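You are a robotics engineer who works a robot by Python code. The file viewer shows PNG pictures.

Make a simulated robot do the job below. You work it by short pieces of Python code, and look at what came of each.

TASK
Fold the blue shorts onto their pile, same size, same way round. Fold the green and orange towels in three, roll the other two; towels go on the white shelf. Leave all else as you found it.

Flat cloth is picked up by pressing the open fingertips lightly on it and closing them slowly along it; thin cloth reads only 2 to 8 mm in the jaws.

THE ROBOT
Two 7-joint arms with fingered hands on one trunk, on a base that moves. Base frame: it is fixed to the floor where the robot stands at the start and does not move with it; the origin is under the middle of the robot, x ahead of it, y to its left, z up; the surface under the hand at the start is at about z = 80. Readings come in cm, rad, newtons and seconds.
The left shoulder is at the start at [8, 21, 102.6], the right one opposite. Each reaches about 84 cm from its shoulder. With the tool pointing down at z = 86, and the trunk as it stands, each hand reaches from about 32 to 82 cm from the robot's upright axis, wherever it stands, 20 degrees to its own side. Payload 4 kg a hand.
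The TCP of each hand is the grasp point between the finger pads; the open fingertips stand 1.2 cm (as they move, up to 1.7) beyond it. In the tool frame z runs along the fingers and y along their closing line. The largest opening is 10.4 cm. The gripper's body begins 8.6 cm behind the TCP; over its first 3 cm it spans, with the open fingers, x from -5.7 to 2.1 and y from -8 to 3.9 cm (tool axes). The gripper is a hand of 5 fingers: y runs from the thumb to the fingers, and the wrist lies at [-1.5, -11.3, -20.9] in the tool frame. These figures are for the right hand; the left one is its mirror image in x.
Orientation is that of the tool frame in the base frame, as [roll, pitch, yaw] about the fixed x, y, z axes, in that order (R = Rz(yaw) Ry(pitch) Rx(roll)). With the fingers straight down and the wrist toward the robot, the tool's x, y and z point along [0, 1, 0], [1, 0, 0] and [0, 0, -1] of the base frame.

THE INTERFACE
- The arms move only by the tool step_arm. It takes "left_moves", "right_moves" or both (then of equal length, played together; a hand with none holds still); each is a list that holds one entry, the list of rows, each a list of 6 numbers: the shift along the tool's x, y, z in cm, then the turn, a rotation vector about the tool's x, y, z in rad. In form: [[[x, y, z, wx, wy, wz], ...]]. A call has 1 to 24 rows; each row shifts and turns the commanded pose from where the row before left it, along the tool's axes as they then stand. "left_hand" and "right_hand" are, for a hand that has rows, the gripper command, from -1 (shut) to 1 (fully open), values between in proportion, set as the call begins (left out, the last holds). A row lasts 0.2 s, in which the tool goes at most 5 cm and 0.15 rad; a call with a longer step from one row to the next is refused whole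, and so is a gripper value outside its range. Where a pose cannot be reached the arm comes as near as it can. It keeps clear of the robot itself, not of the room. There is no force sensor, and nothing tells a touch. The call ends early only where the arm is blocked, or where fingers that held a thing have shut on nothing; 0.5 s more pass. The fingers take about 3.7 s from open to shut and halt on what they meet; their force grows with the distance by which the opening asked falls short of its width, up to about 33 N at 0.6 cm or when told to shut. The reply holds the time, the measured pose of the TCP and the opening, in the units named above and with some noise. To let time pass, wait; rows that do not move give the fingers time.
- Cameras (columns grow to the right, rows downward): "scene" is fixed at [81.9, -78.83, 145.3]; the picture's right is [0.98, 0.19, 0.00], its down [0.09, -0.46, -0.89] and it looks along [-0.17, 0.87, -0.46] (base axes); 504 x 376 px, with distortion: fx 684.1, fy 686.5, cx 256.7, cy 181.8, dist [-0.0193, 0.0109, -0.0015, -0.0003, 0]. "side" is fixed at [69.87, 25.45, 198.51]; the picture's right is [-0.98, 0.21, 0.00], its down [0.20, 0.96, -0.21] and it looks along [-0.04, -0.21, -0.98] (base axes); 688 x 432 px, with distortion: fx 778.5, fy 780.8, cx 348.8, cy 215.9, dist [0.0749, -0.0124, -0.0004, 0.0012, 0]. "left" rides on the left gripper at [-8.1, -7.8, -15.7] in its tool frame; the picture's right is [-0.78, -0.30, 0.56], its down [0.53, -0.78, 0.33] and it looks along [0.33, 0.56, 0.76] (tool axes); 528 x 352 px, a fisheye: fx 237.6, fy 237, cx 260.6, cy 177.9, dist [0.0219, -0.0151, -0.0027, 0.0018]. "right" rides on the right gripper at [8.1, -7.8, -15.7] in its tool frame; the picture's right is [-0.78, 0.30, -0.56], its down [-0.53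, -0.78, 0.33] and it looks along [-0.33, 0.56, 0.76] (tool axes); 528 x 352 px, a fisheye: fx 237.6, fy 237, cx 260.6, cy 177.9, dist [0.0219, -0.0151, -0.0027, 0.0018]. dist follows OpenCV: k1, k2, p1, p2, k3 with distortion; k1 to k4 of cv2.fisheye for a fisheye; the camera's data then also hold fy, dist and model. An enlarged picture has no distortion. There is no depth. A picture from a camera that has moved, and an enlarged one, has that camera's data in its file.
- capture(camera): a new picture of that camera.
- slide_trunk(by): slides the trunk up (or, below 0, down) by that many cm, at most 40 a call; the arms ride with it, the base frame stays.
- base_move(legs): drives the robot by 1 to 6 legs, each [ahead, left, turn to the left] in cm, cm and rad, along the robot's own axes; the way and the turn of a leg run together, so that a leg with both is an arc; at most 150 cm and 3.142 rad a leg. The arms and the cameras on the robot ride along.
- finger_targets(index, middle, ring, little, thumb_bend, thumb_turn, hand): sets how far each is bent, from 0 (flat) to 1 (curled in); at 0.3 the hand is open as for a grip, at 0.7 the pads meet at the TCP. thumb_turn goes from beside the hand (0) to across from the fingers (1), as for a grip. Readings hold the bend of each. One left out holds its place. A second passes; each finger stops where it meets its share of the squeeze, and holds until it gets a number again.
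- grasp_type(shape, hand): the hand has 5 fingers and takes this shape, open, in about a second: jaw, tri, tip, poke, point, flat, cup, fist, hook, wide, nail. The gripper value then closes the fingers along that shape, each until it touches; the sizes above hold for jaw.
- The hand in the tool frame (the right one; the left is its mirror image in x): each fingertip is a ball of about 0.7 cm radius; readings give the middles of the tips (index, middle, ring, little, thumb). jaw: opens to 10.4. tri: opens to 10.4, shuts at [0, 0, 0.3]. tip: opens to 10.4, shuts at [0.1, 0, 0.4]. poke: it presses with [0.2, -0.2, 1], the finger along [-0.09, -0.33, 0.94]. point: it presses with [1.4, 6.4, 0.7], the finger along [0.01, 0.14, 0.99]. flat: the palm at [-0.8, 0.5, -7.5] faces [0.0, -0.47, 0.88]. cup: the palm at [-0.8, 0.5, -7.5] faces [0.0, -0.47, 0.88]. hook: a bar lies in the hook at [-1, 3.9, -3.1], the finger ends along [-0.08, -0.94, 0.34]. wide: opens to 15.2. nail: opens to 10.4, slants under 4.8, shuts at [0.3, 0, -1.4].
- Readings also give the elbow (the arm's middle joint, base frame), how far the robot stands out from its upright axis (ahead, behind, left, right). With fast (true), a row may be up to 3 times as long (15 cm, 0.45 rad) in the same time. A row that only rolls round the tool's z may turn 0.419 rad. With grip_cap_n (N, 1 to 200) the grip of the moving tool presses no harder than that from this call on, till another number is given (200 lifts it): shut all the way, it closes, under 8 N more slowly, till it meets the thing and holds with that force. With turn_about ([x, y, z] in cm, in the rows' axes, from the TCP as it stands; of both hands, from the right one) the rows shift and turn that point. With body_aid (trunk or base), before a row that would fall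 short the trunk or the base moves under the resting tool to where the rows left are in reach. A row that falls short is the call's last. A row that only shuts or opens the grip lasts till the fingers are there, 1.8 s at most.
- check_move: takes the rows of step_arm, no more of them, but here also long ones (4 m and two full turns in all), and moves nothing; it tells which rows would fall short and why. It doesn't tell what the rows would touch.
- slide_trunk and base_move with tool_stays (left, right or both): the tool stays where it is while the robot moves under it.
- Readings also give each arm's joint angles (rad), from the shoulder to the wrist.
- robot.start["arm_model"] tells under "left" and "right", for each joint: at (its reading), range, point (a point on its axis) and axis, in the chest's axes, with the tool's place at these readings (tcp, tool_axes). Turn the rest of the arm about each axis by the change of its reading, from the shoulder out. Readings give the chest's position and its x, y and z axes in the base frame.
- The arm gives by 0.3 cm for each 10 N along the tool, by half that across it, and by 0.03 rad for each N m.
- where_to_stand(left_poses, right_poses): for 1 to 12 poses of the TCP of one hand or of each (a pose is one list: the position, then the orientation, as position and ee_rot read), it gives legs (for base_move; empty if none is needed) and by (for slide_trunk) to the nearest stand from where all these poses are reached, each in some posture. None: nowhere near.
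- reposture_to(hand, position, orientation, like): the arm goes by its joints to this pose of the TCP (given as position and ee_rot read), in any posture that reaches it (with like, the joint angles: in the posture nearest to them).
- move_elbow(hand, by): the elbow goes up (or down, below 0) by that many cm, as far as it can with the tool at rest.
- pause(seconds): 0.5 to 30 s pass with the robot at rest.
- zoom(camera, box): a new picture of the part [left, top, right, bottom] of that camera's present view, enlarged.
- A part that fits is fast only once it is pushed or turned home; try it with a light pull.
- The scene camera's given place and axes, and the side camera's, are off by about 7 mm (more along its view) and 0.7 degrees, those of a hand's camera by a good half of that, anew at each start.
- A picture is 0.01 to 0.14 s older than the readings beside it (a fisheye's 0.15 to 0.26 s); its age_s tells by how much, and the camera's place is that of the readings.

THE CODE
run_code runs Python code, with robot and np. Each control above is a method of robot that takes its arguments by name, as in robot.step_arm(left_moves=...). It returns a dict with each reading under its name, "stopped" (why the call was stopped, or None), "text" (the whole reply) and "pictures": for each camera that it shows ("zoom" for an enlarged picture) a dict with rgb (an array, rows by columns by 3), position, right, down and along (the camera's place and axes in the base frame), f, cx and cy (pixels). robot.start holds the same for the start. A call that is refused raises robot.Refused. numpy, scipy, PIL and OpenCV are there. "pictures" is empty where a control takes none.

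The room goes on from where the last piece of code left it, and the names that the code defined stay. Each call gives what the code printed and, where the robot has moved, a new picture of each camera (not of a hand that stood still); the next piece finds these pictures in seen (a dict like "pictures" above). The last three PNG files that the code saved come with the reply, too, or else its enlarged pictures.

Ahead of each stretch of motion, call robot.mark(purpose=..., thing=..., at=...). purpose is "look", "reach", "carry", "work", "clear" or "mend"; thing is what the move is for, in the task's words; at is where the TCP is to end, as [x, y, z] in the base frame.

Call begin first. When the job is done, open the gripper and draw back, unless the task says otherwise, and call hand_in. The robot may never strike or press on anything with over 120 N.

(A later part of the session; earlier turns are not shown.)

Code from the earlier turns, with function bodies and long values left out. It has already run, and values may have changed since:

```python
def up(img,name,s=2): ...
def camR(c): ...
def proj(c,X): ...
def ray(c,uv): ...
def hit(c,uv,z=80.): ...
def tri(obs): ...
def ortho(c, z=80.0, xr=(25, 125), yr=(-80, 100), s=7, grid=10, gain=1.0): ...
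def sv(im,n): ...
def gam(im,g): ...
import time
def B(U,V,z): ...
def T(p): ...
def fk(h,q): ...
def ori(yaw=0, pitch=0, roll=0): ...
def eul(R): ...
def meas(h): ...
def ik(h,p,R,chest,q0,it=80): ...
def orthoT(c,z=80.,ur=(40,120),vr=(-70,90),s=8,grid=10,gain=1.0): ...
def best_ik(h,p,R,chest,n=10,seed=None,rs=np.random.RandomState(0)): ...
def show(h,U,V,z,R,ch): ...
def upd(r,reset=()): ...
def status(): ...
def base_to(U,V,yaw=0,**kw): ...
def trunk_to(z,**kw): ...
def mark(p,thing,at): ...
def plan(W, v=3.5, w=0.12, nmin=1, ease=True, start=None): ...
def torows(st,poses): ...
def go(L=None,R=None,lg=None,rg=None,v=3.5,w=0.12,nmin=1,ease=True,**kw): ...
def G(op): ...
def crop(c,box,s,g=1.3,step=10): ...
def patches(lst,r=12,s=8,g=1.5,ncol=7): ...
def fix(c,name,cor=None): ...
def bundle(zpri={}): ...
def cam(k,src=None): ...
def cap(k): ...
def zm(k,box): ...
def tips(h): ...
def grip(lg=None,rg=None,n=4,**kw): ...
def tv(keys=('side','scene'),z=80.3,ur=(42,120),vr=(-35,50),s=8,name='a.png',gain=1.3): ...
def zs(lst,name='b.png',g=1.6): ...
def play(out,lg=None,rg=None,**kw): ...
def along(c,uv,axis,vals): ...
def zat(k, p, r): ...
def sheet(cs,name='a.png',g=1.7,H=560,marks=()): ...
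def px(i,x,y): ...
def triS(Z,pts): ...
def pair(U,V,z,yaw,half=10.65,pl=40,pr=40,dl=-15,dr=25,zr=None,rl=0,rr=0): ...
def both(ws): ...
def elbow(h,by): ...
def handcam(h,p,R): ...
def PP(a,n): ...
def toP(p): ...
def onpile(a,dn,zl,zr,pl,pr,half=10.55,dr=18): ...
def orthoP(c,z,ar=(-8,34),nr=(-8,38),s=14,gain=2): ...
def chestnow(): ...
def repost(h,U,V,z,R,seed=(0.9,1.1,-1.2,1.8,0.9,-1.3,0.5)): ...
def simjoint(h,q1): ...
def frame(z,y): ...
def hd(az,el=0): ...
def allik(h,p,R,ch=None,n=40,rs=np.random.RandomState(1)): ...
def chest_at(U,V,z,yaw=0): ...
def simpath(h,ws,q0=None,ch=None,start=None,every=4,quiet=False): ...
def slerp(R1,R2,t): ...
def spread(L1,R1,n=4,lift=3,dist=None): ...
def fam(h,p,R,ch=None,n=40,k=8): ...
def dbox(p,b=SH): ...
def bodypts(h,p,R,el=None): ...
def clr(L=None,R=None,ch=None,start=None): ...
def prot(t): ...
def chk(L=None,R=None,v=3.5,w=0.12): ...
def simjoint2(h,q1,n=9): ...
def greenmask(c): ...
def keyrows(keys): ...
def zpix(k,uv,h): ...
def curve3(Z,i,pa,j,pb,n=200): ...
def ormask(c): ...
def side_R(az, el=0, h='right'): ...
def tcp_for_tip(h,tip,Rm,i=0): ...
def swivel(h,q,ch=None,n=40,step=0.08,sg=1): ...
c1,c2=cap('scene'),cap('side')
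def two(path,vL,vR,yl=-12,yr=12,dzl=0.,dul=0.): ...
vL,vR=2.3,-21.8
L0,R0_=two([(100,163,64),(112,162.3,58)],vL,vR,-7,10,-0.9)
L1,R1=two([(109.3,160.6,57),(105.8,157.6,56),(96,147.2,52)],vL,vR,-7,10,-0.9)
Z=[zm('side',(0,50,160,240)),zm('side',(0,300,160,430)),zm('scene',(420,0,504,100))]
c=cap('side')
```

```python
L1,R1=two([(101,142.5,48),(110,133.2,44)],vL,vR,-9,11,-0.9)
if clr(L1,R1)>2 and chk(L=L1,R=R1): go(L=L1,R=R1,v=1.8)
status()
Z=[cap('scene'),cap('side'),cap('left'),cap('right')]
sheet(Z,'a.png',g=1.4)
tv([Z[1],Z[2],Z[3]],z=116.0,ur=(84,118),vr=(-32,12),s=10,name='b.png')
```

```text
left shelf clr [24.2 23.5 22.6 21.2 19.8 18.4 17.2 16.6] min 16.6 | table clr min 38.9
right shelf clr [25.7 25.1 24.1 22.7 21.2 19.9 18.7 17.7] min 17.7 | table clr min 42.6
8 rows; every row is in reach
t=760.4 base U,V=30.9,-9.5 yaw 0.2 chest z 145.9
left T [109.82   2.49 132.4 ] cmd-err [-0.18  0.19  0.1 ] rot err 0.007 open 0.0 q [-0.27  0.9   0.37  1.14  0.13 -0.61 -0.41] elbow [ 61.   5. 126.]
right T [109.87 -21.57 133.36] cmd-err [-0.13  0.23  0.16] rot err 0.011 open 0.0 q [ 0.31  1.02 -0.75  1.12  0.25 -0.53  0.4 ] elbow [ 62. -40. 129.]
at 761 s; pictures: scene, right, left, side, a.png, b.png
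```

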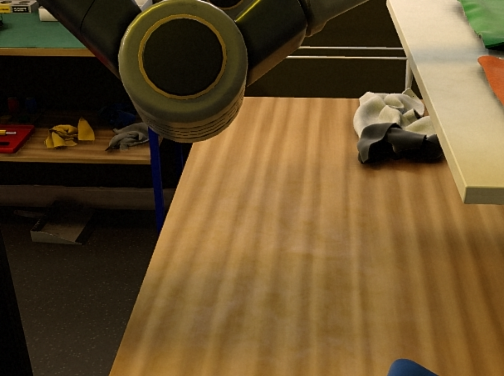

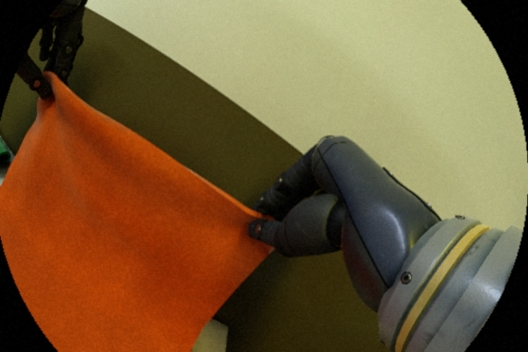

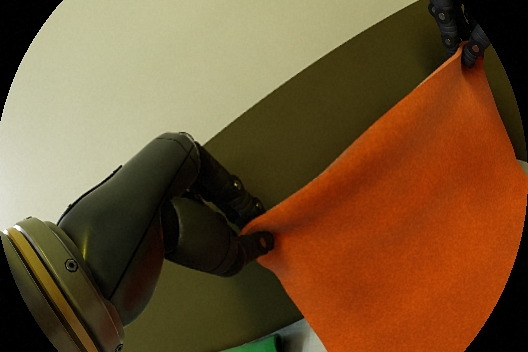

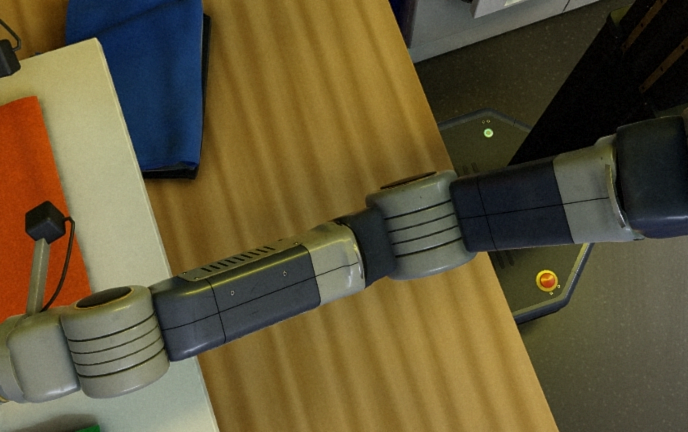

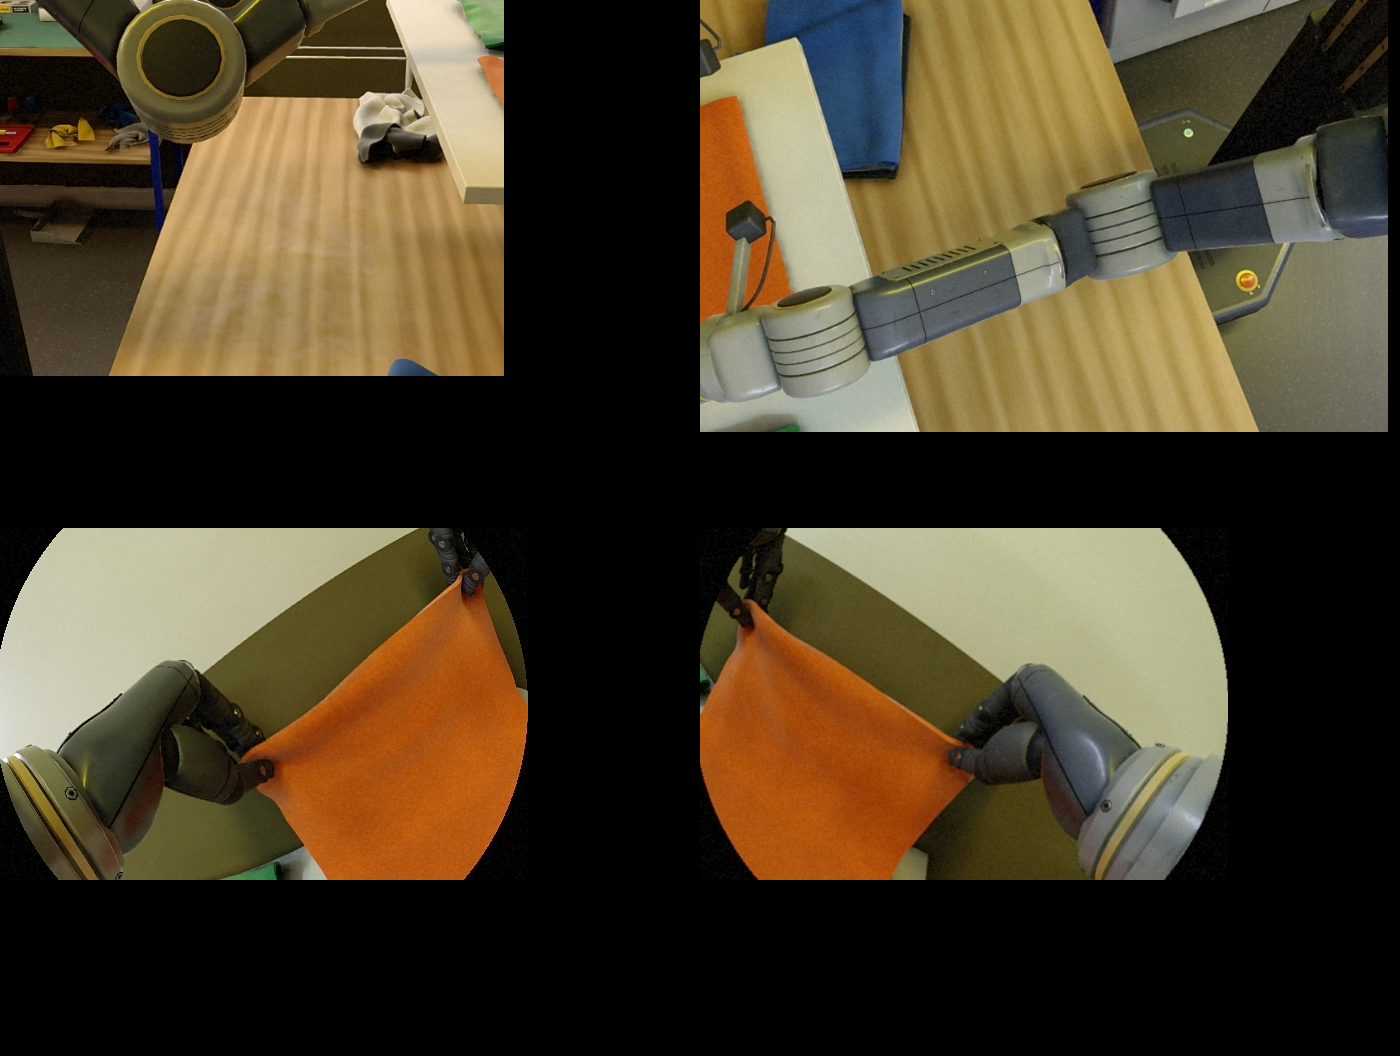

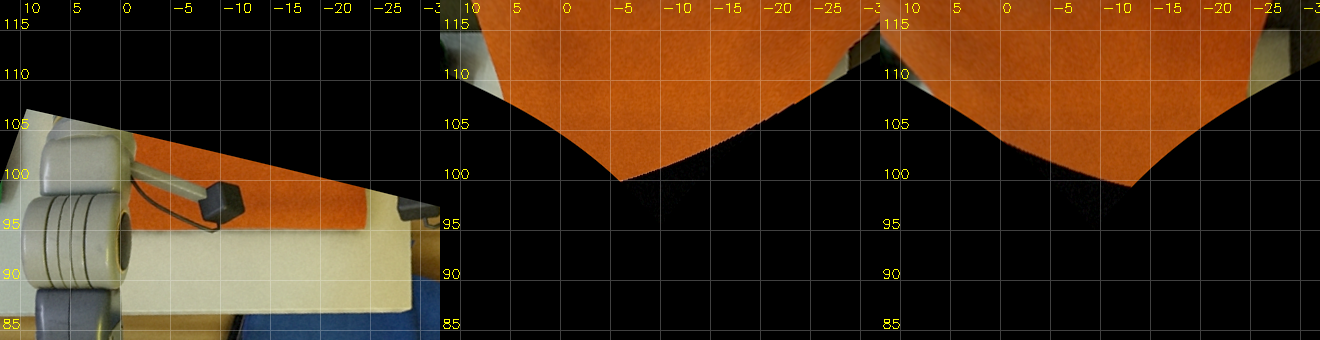

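```python
L1,R1=two([(105,128.3,45),(100.5,123,47),(98.8,120.0,48)],vL,vR,-11,12,-0.3,0.6)
if clr(L1,R1)>2 and chk(L=L1,R=R1): go(L=L1,R=R1,v=1.6)
status()
Z=[zat('scene',(98,-10,117),10),zat('side',(98,-10,116),16),cap('left'),cap('right')]
sheet(Z,'a.png',g=1.4)
Z2=[zat('left',(99,-21,117),7),zat('right',(99,2,117),7),zat('left',(99,0,117),7),zat('right',(99,-20,117),7)]
sheet(Z2,'b.png',g=1.4)
```

```text
left shelf clr [16.  14.4 12.3  9.9  7.4  5.1  3.8] min 3.8 | table clr min 31.8
right shelf clr [16.8 14.9 12.6 10.2  7.7  5.4  4.1] min 4.1 | table clr min 32.7
7 rows; every row is in reach
t=764.0 base U,V=30.9,-9.5 yaw 0.2 chest z 145.9
left T [ 99.26   2.42 119.81] cmd-err [-0.14  0.12  0.11] rot err 0.005 open 0.0 q [-0.29  0.37  0.28  1.43  0.46 -0.35 -0.55] elbow [ 48.   8. 117.]
right T [ 98.71 -21.62 120.14] cmd-err [-0.09  0.18  0.14] rot err 0.005 open 0.0 q [ 0.48  0.44 -0.78  1.45 -0.03 -0.29  0.33] elbow [ 48. -37. 118.]
at 764 s; pictures: scene, right, left, side, a.png, b.png
```

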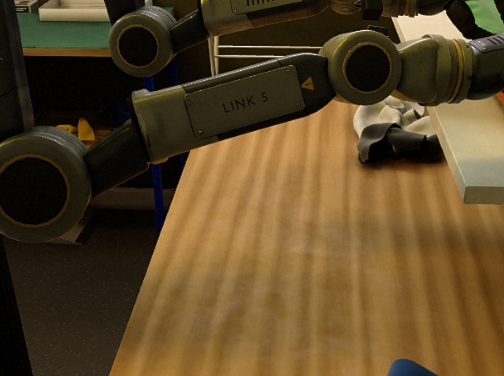

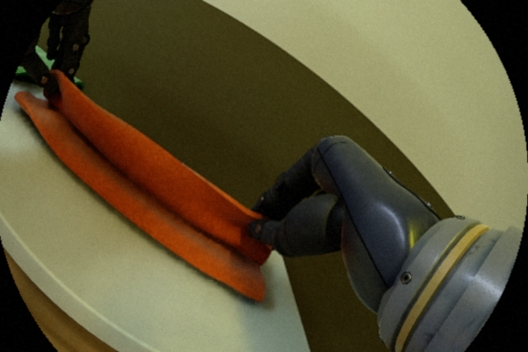

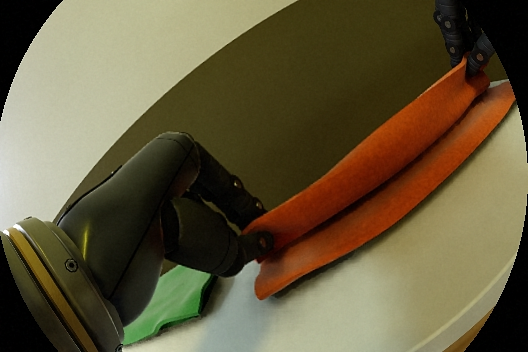

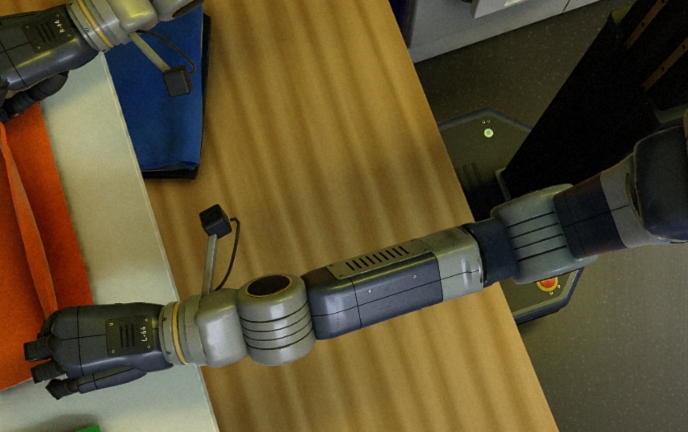

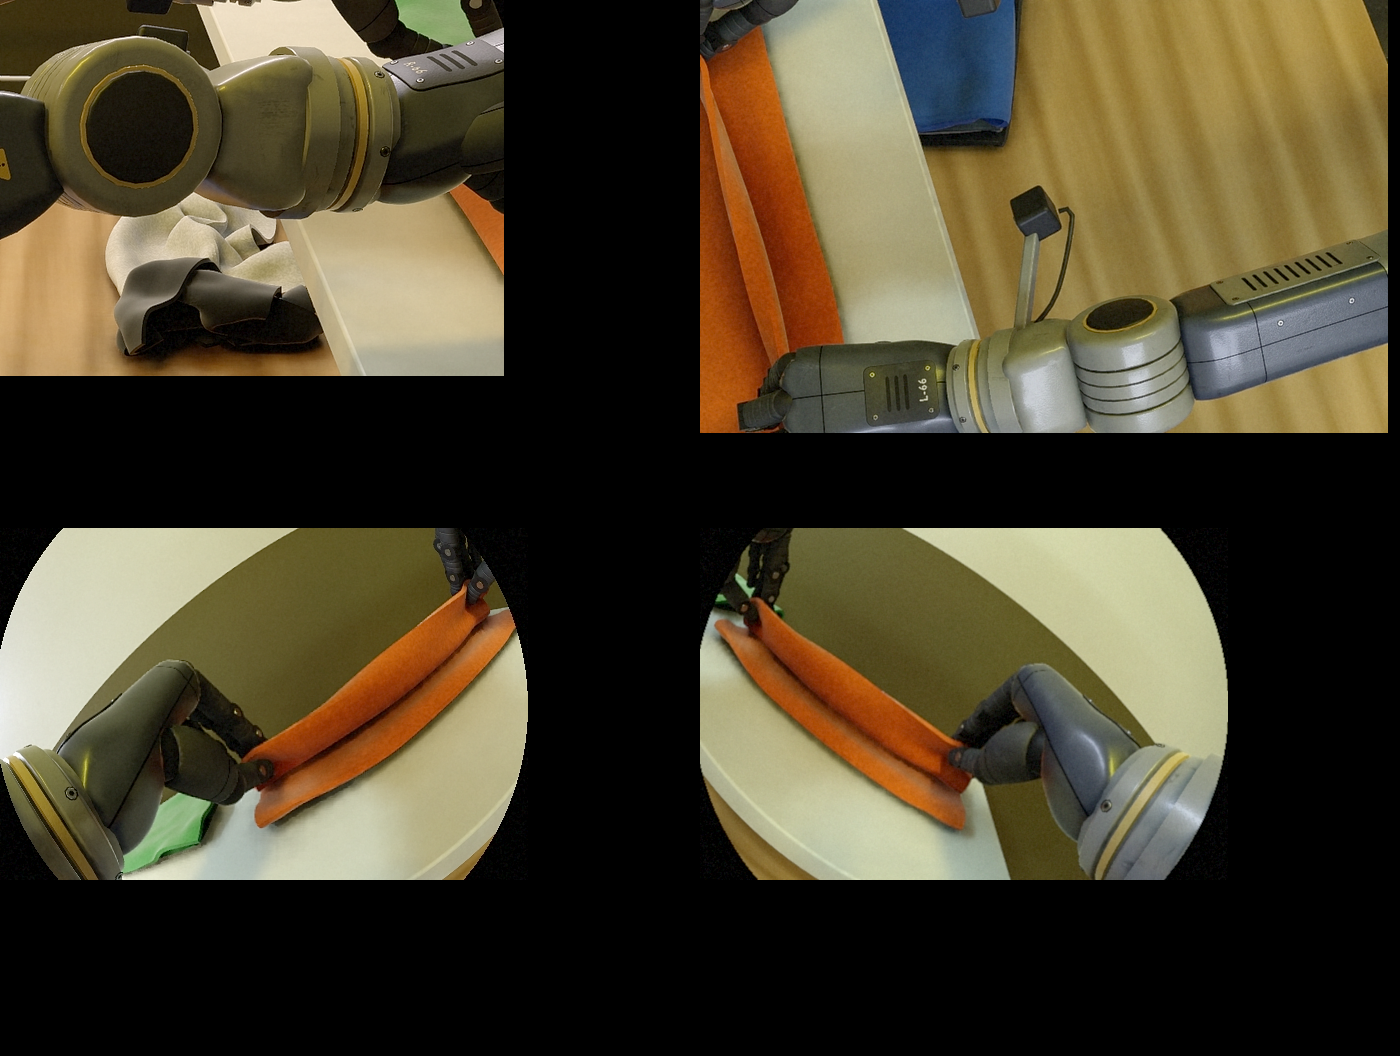

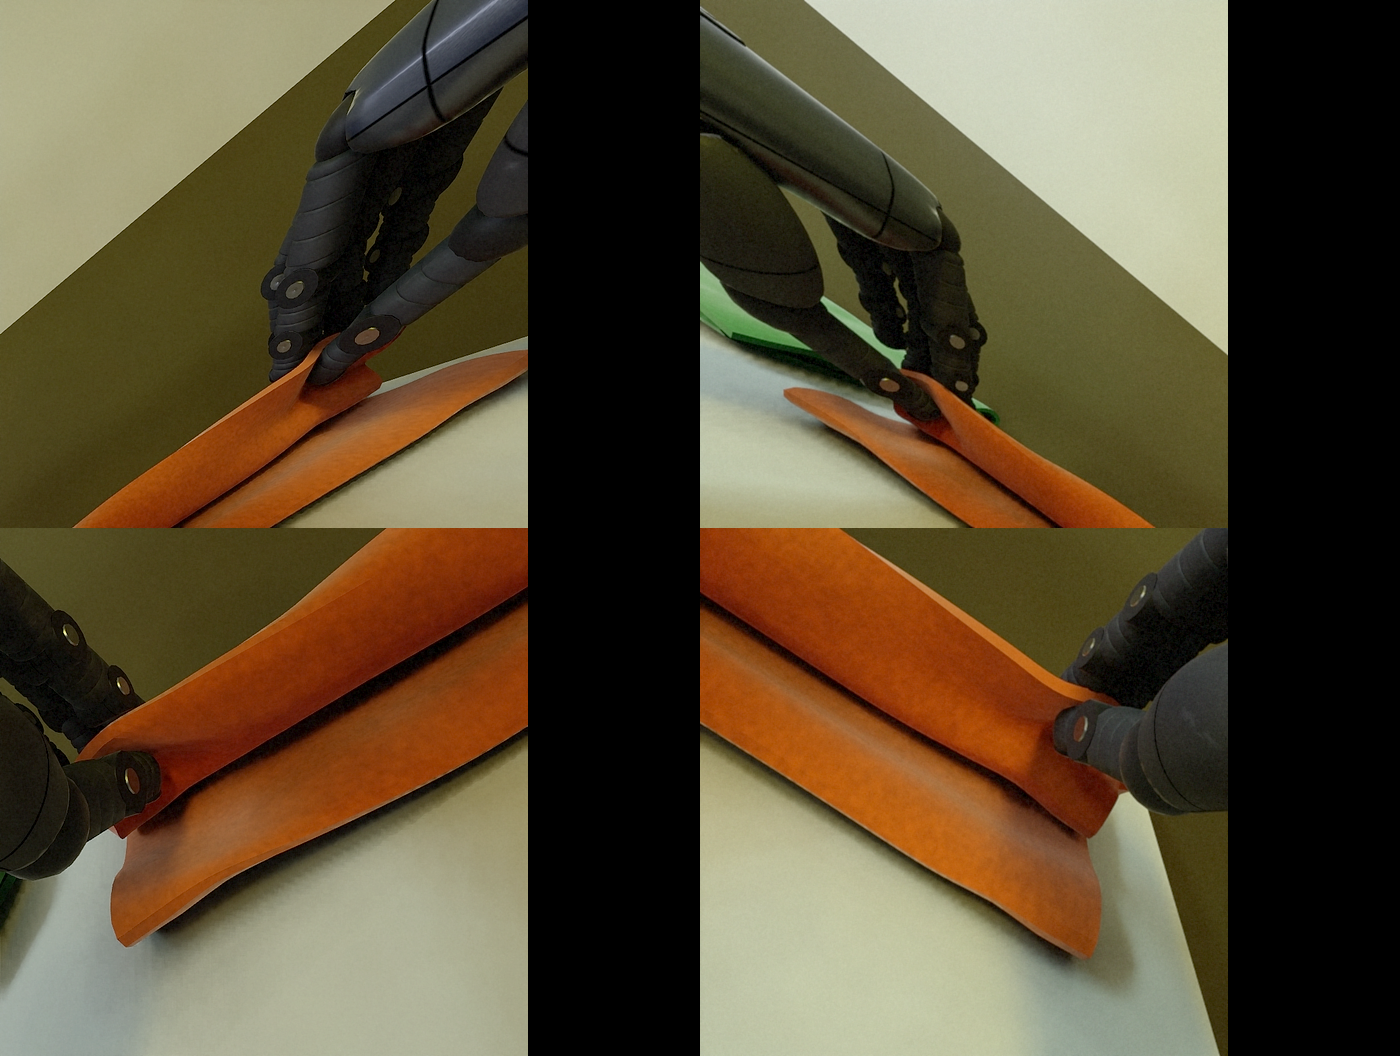

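```python
mark('mend','orange towel',(97.5,vR,119.3))
La,Ra=two([(102,126.5,46),(107,132,44),(111.3,132.0,44)],vL,vR,-10,11,-0.8)
Lb,Rb=two([(106.5,127.3,45),(101,122.5,48),(97.6,119.6,50)],vL,vR,-11,12,-0.3,0.6)
if clr(La+Lb,Ra+Rb)>2 and chk(L=La+Lb,R=Ra+Rb):
    go(L=La,R=Ra,v=2.0)
    c0=cap('side')
    go(L=Lb,R=Rb,v=1.7)
status()
Z=[c0,zat('side',(98,-10,116),16),cap('left'),cap('right')]
sheet(Z,'a.png',g=1.4)
Z2=[zat('left',(99,-21,117),5),zat('right',(99,2,117),5),zat('left',(99,0,117),7),zat('right',(99,-20,117),7)]
sheet(Z2,'b.png',g=1.4)
```

```text
left shelf clr [ 5.1  7.5 10.1 13.3 15.6 15.7 15.4 13.1 10.6  8.4  6.1  4.2  3.1] min 3.1 | table clr min 31.3
right shelf clr [ 5.5  8.1 11.  14.1 16.4 16.5 16.1 13.5 10.9  8.6  6.4  4.5  3.4] min 3.4 | table clr min 32.0
13 rows; every row is in reach
t=769.9 base U,V=30.9,-9.5 yaw 0.2 chest z 145.9
left T [ 97.99   2.41 119.41] cmd-err [-0.21  0.11  0.11] rot err 0.003 open 0.0 q [-0.27  0.3   0.24  1.46  0.52 -0.29 -0.59] elbow [ 46.   9. 117.]
right T [ 97.52 -21.58 119.82] cmd-err [-0.08  0.22  0.22] rot err 0.005 open 0.0 q [ 0.49  0.37 -0.76  1.48 -0.04 -0.24  0.28] elbow [ 47. -36. 117.]
at 770 s; pictures: scene, right, left, side, a.png, b.png
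```

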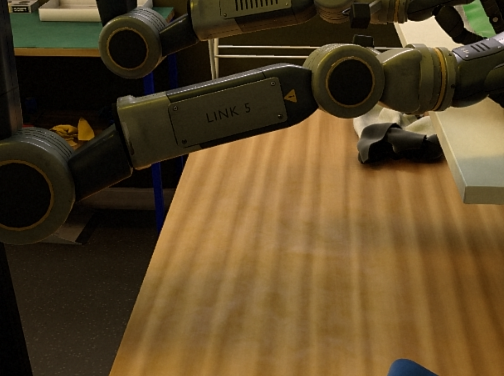

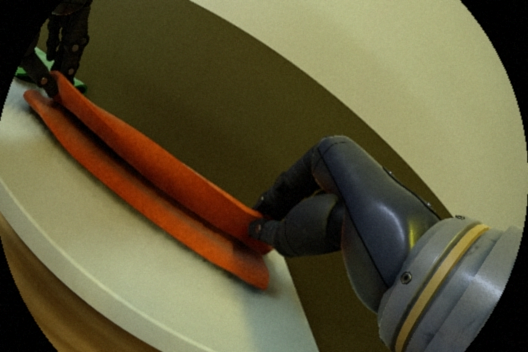

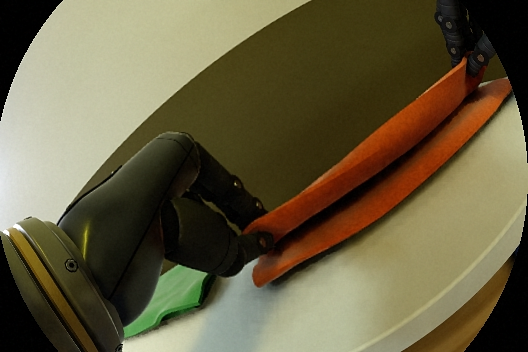

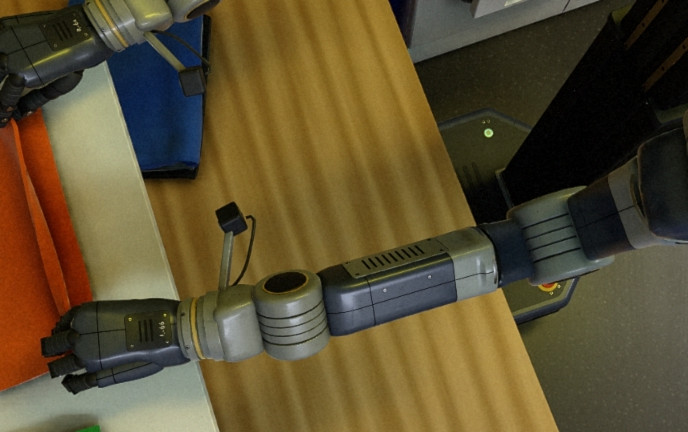

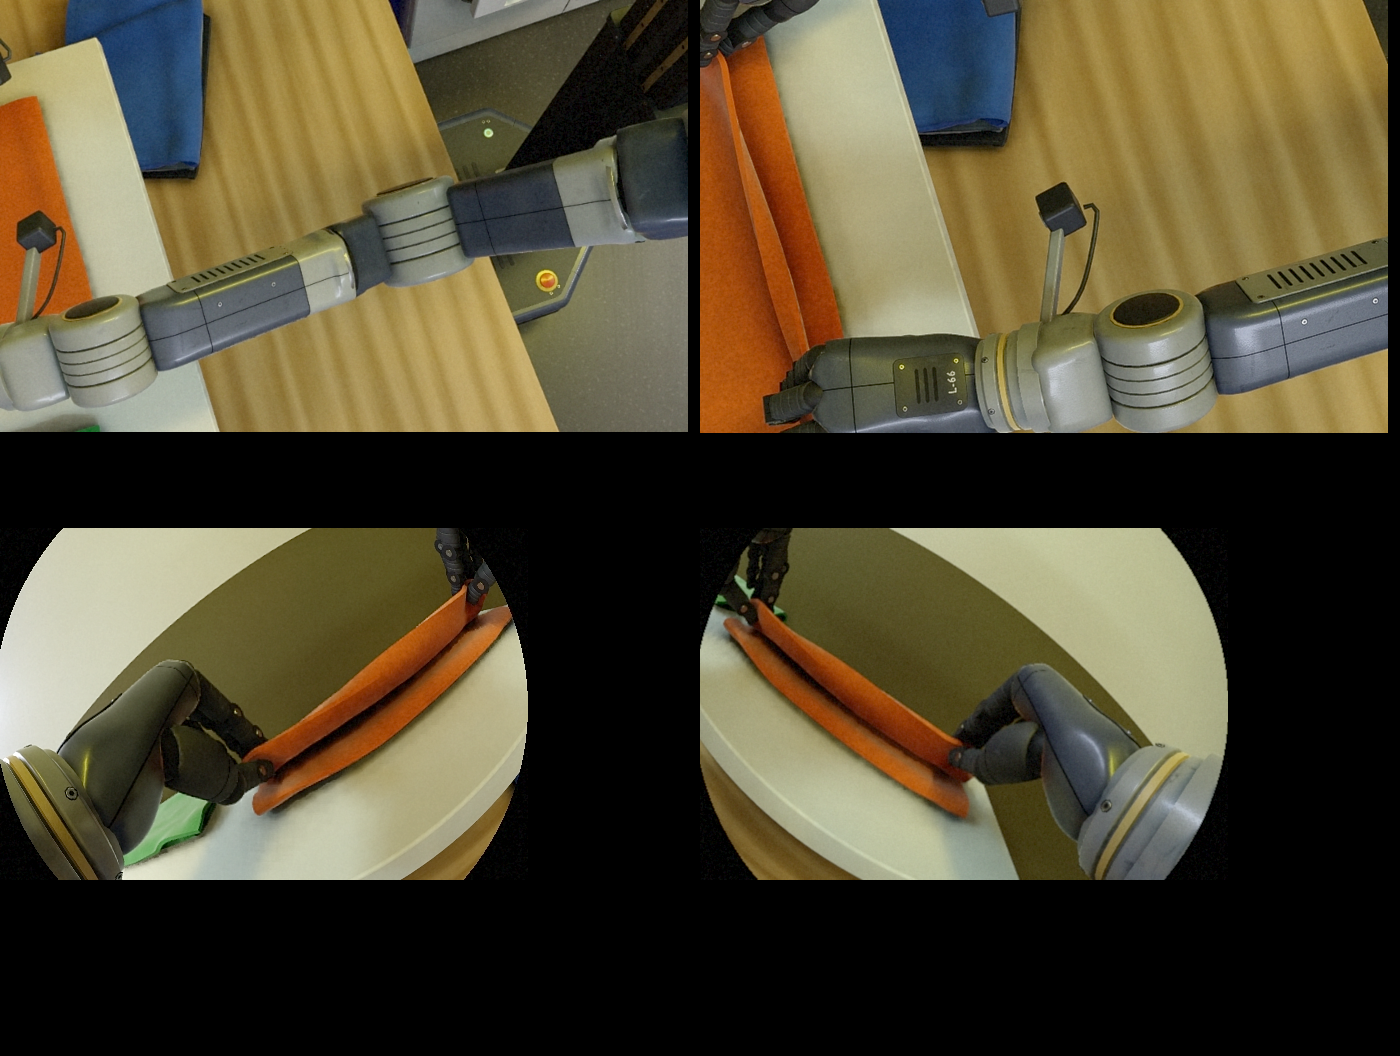

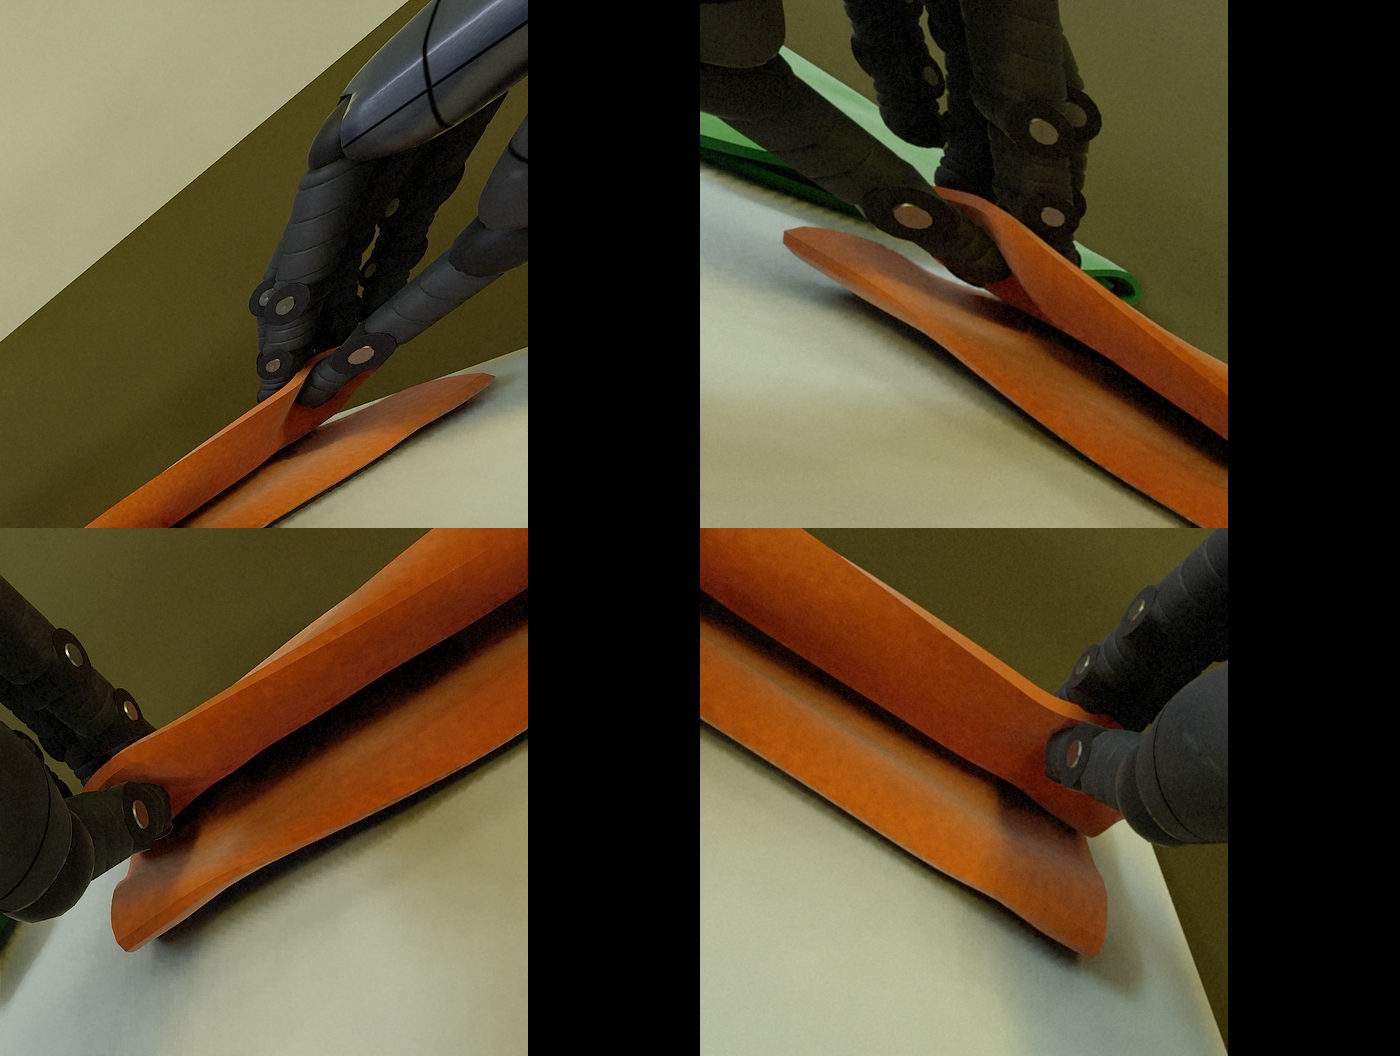

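```python
mark('clear','orange towel',(88,vR,130))
La,Ra=two([(96.9,119.5,50)],vL,vR,-11,12,-0.2,0.5)
go(L=La,R=Ra,nmin=2)
grip(G(3.0),G(3.0),n=5)
La,Ra=two([(93.5,119.3,42),(90,119.6,34),(86.5,122.5,32),(86,131,32)],vL,vR,-13,14,0,0.3)
if clr(La,Ra)>1.8 and chk(L=La,R=Ra): go(L=La,R=Ra,v=1.9)
status()
Z=[zat('left',(103,-10,116),16),zat('right',(103,-10,116),16),cap('left'),cap('right')]
sheet(Z,'a.png',g=1.3)
tv([Z[2],Z[3]],z=116.5,ur=(84,120),vr=(-32,14),s=12,name='b.png')
```

```text
left shelf clr [ 3.5  4.   5.3  8.  11.  13.7 16.5 18.1] min 3.5 | table clr min 30.6
right shelf clr [ 3.5  4.   5.4  8.2 11.1 13.8 16.6 18.2] min 3.5 | table clr min 31.3
8 rows; every row is in reach
t=776.8 base U,V=30.9,-9.5 yaw 0.2 chest z 145.9
left T [ 86.21   2.38 131.15] cmd-err [-0.09  0.08  0.15] rot err 0.007 open 3.16 q [-0.41  0.44  0.35  2.07  0.08 -1.3  -0.21] elbow [ 49.   6. 118.]
right T [ 85.88 -21.61 131.17] cmd-err [-0.12  0.19  0.17] rot err 0.006 open 3.05 q [ 0.64  0.6  -0.89  2.08  0.24 -1.22  0.32] elbow [ 51. -41. 120.]
at 777 s; pictures: scene, right, left, side, a.png, b.png
```

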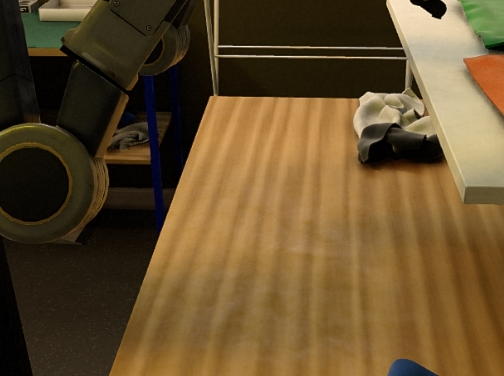

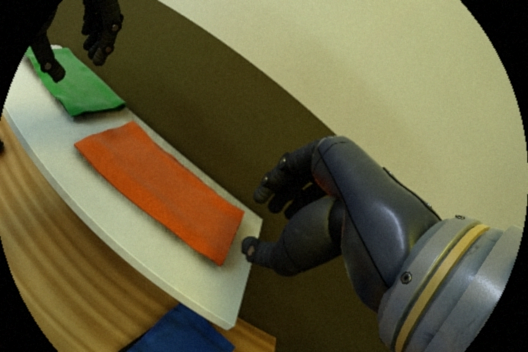

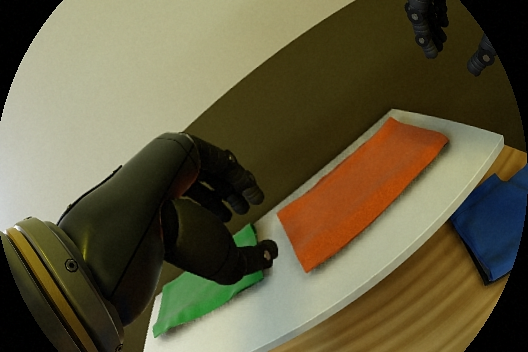

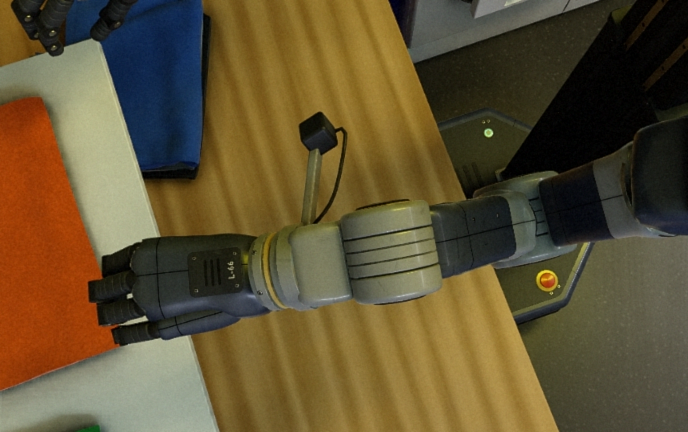

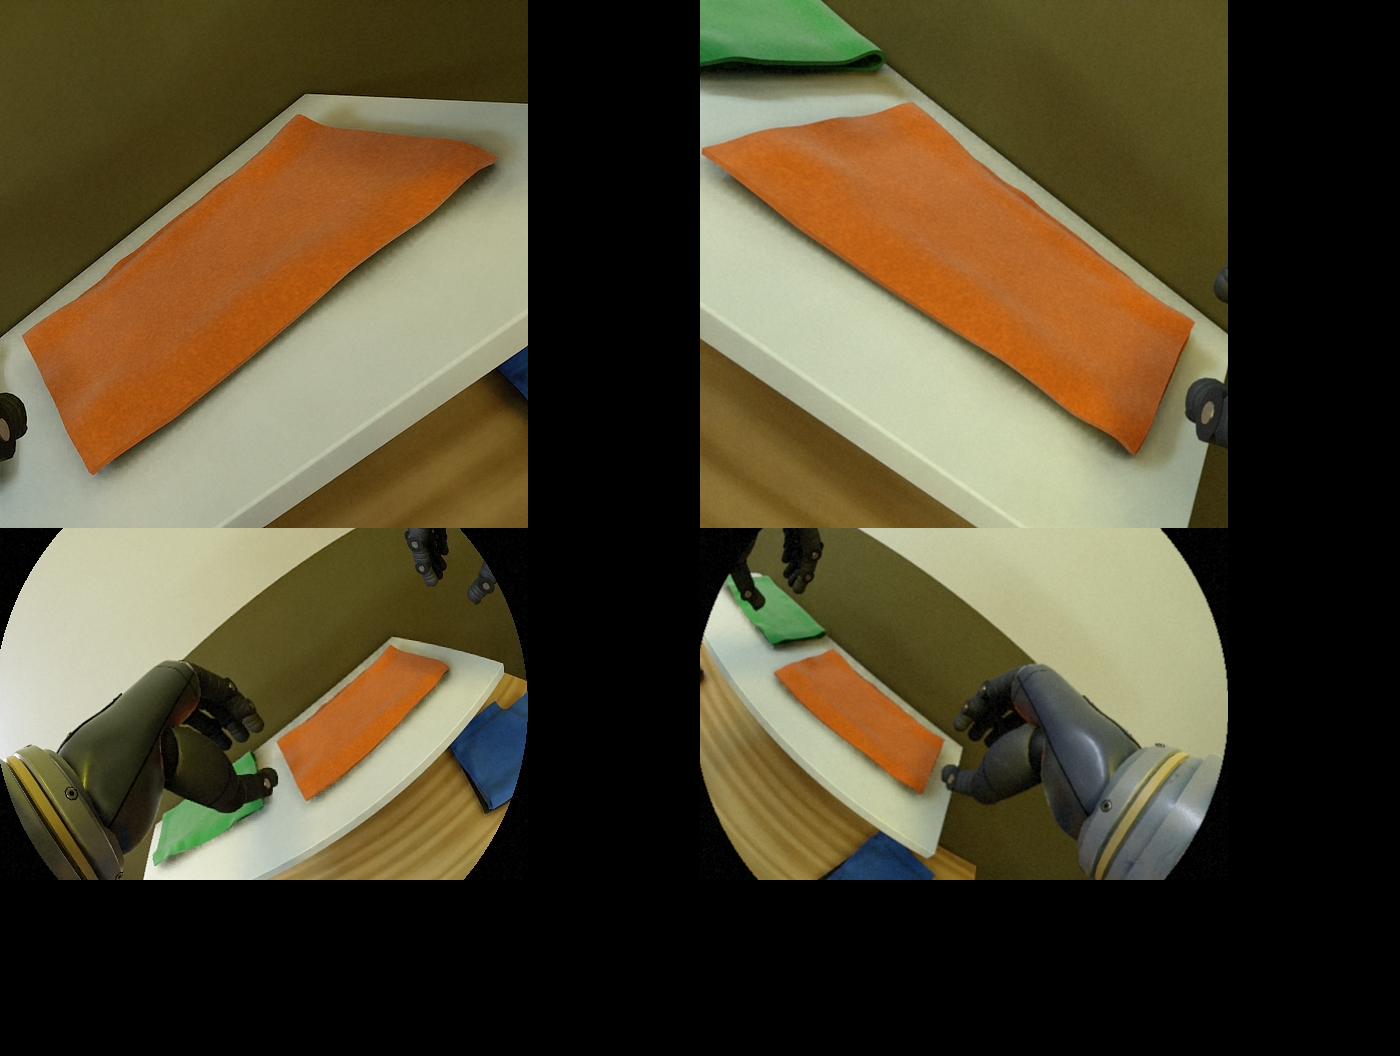

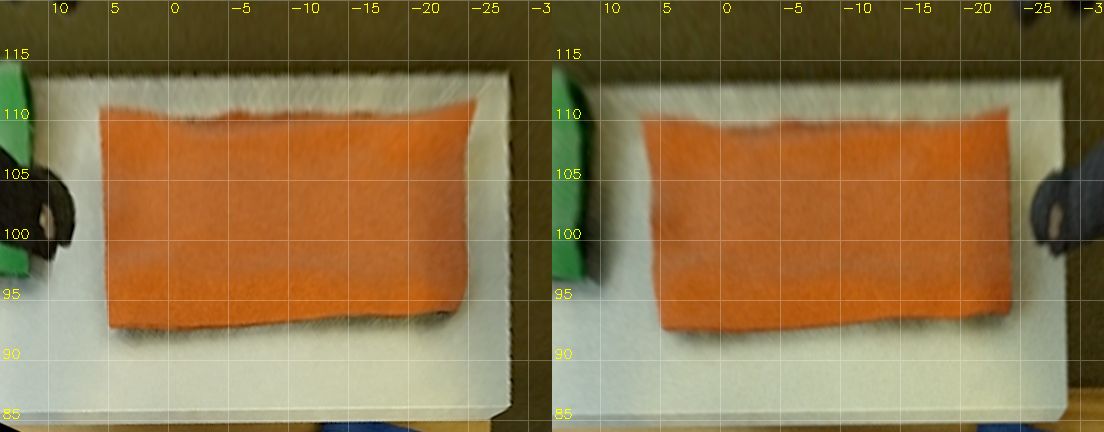

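```python
for n,a,b in [('near-left',(95,474),(702,152)),('near-right',(496,160),(1136,455)),('far-left',(23,336),(911,102)),('far-right',(300,114),(1194,322)),('shelf back-right',(306,94),(1226,334))]:
    print(n,triS(Z,{0:a,1:b}))
print('shelf front-right',triS(Z,{2:(503,664),3:(933,853)}))
print('bottom edge',T(hit(Z[0],(120,258),115.4)),T(hit(Z[1],px(1,1020,188),115.4)))
print('wall',T(hit(Z[0],(150,216),114.8)),T(hit(Z[1],px(1,1050,190),114.8)))
Z2=[zat('right',(103,-24,116),9),zat('right',(103,5,116),9),zat('scene',(95,0,116),5),zat('side',(97,-22,116),6)]
sheet(Z2,'a.png',g=1.3)
```

```text
near-left (array([ 92.5,   4.6, 116.5]), [0.01, 0.01])
near-right (array([ 94.5, -24.5, 115.8]), [0.0, 0.0])
far-left (array([108. ,   5.1, 117.9]), [0.08, 0.08])
far-right (array([107.5, -23.6, 118.5]), [0.06, 0.06])
shelf back-right (array([112. , -27.3, 117.1]), [0.09, 0.09])
shelf front-right (array([ 86.5, -29. , 115.9]), [0.04, 0.04])
bottom edge [112.7   -6.05 115.4 ] [112.19  -4.32 115.4 ]
wall [116.67 -11.35 114.8 ] [116.55  -5.54 114.8 ]
at 777 s; pictures: a.png
```

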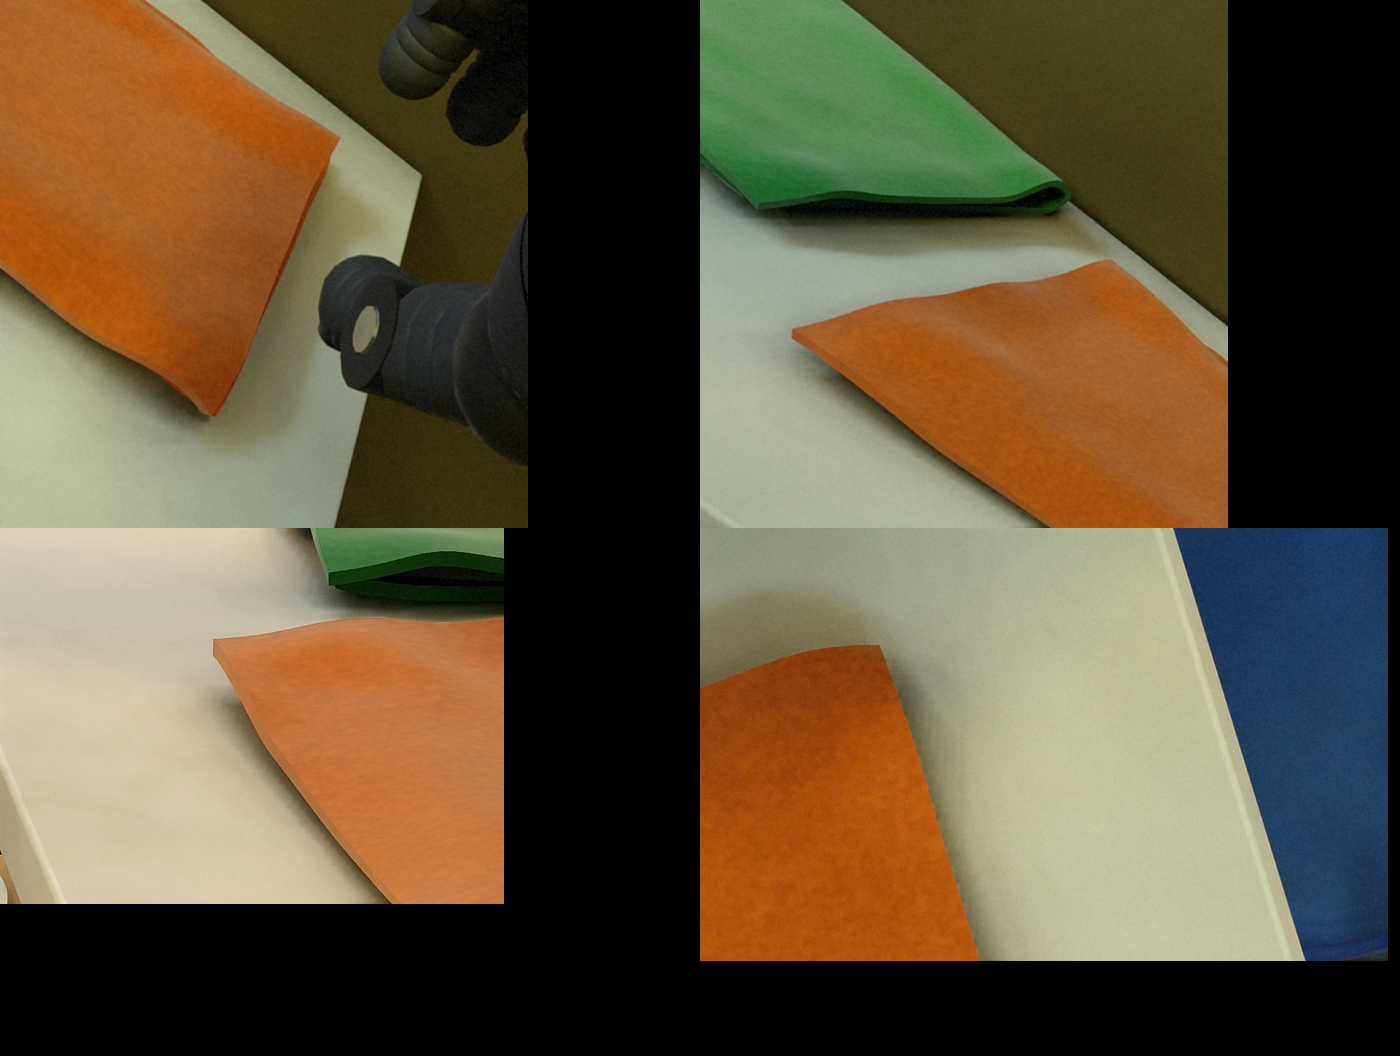

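```python
L=[(97,1.5,126,ori(-15,29)),(104,1,117.4,ori(-15,26))]; R=[(97,-21,126,ori(15,29)),(104,-20.5,117.4,ori(15,26))]
if clr(L,R)>2 and chk(L=L,R=R):
    mark('work','orange towel',(106.7,-20.5,117))
    go(L=L,R=R,lg=-1,rg=-1,nmin=9)
    out={h:keyrows([(0,104,V,117.4,ori(y,26)),(2,104.05,V,116.95,ori(y,26)),(8,104+d,V,116.95,ori(y,26))]) for h,V,y,d in (('left',1,-15,3.2),('right',-20.5,15,2.6))}
    play(out); status()
    mark('clear','orange towel',(96,-20.5,129))
    go(L=[(106.8,1,119.5,ori(-15,26)),(100,1.5,129,ori(-15,20))],R=[(106.2,-20.5,119.5,ori(15,26)),(100,-21,129,ori(15,20))],v=2.5)
status()
Z=[zat('left',(105,-10,116),16),zat('right',(105,-10,116),16),cap('left'),cap('right')]
sheet(Z,'a.png',g=1.3)
tv([Z[2],Z[3]],z=116.0,ur=(84,120),vr=(-32,14),s=12,name='b.png')
```

```text
left shelf clr [17.3 16.  14.6 13.2 11.6  9.6  7.3  5.1  3.8] min 3.8 | table clr min 32.9
right shelf clr [17.4 16.  14.6 13.2 11.6  9.6  7.3  5.1  3.8] min 3.8 | table clr min 35.4
9 rows; every row is in reach
t=781.3 base U,V=30.9,-9.5 yaw 0.2 chest z 146.0
left T [107.08   0.99 117.16] cmd-err [-0.12 -0.01  0.21] rot err 0.007 open 0.0 q [-0.22  0.82  0.31  0.95  0.2  -0.7  -0.46] elbow [ 59.   6. 124.]
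right T [106.52 -20.35 117.26] cmd-err [-0.08  0.15  0.31] rot err 0.004 open 0.0 q [ 0.29  0.91 -0.83  0.98  0.44 -0.58  0.21] elbow [ 61. -39. 126.]
t=783.2 base U,V=30.9,-9.5 yaw 0.2 chest z 145.9
left T [ 99.84   1.5  129.17] cmd-err [-0.16 -0.    0.17] rot err 0.006 open 0.0 q [-0.28  0.88  0.31  1.39  0.02 -1.27 -0.3 ] elbow [ 60.   5. 125.]
right T [ 99.85 -20.85 129.18] cmd-err [-0.15  0.15  0.18] rot err 0.004 open 0.0 q [ 0.4   1.04 -0.83  1.39  0.52 -1.11  0.3 ] elbow [ 62. -42. 130.]
at 783 s; pictures: scene, right, left, side, a.png, b.png
```

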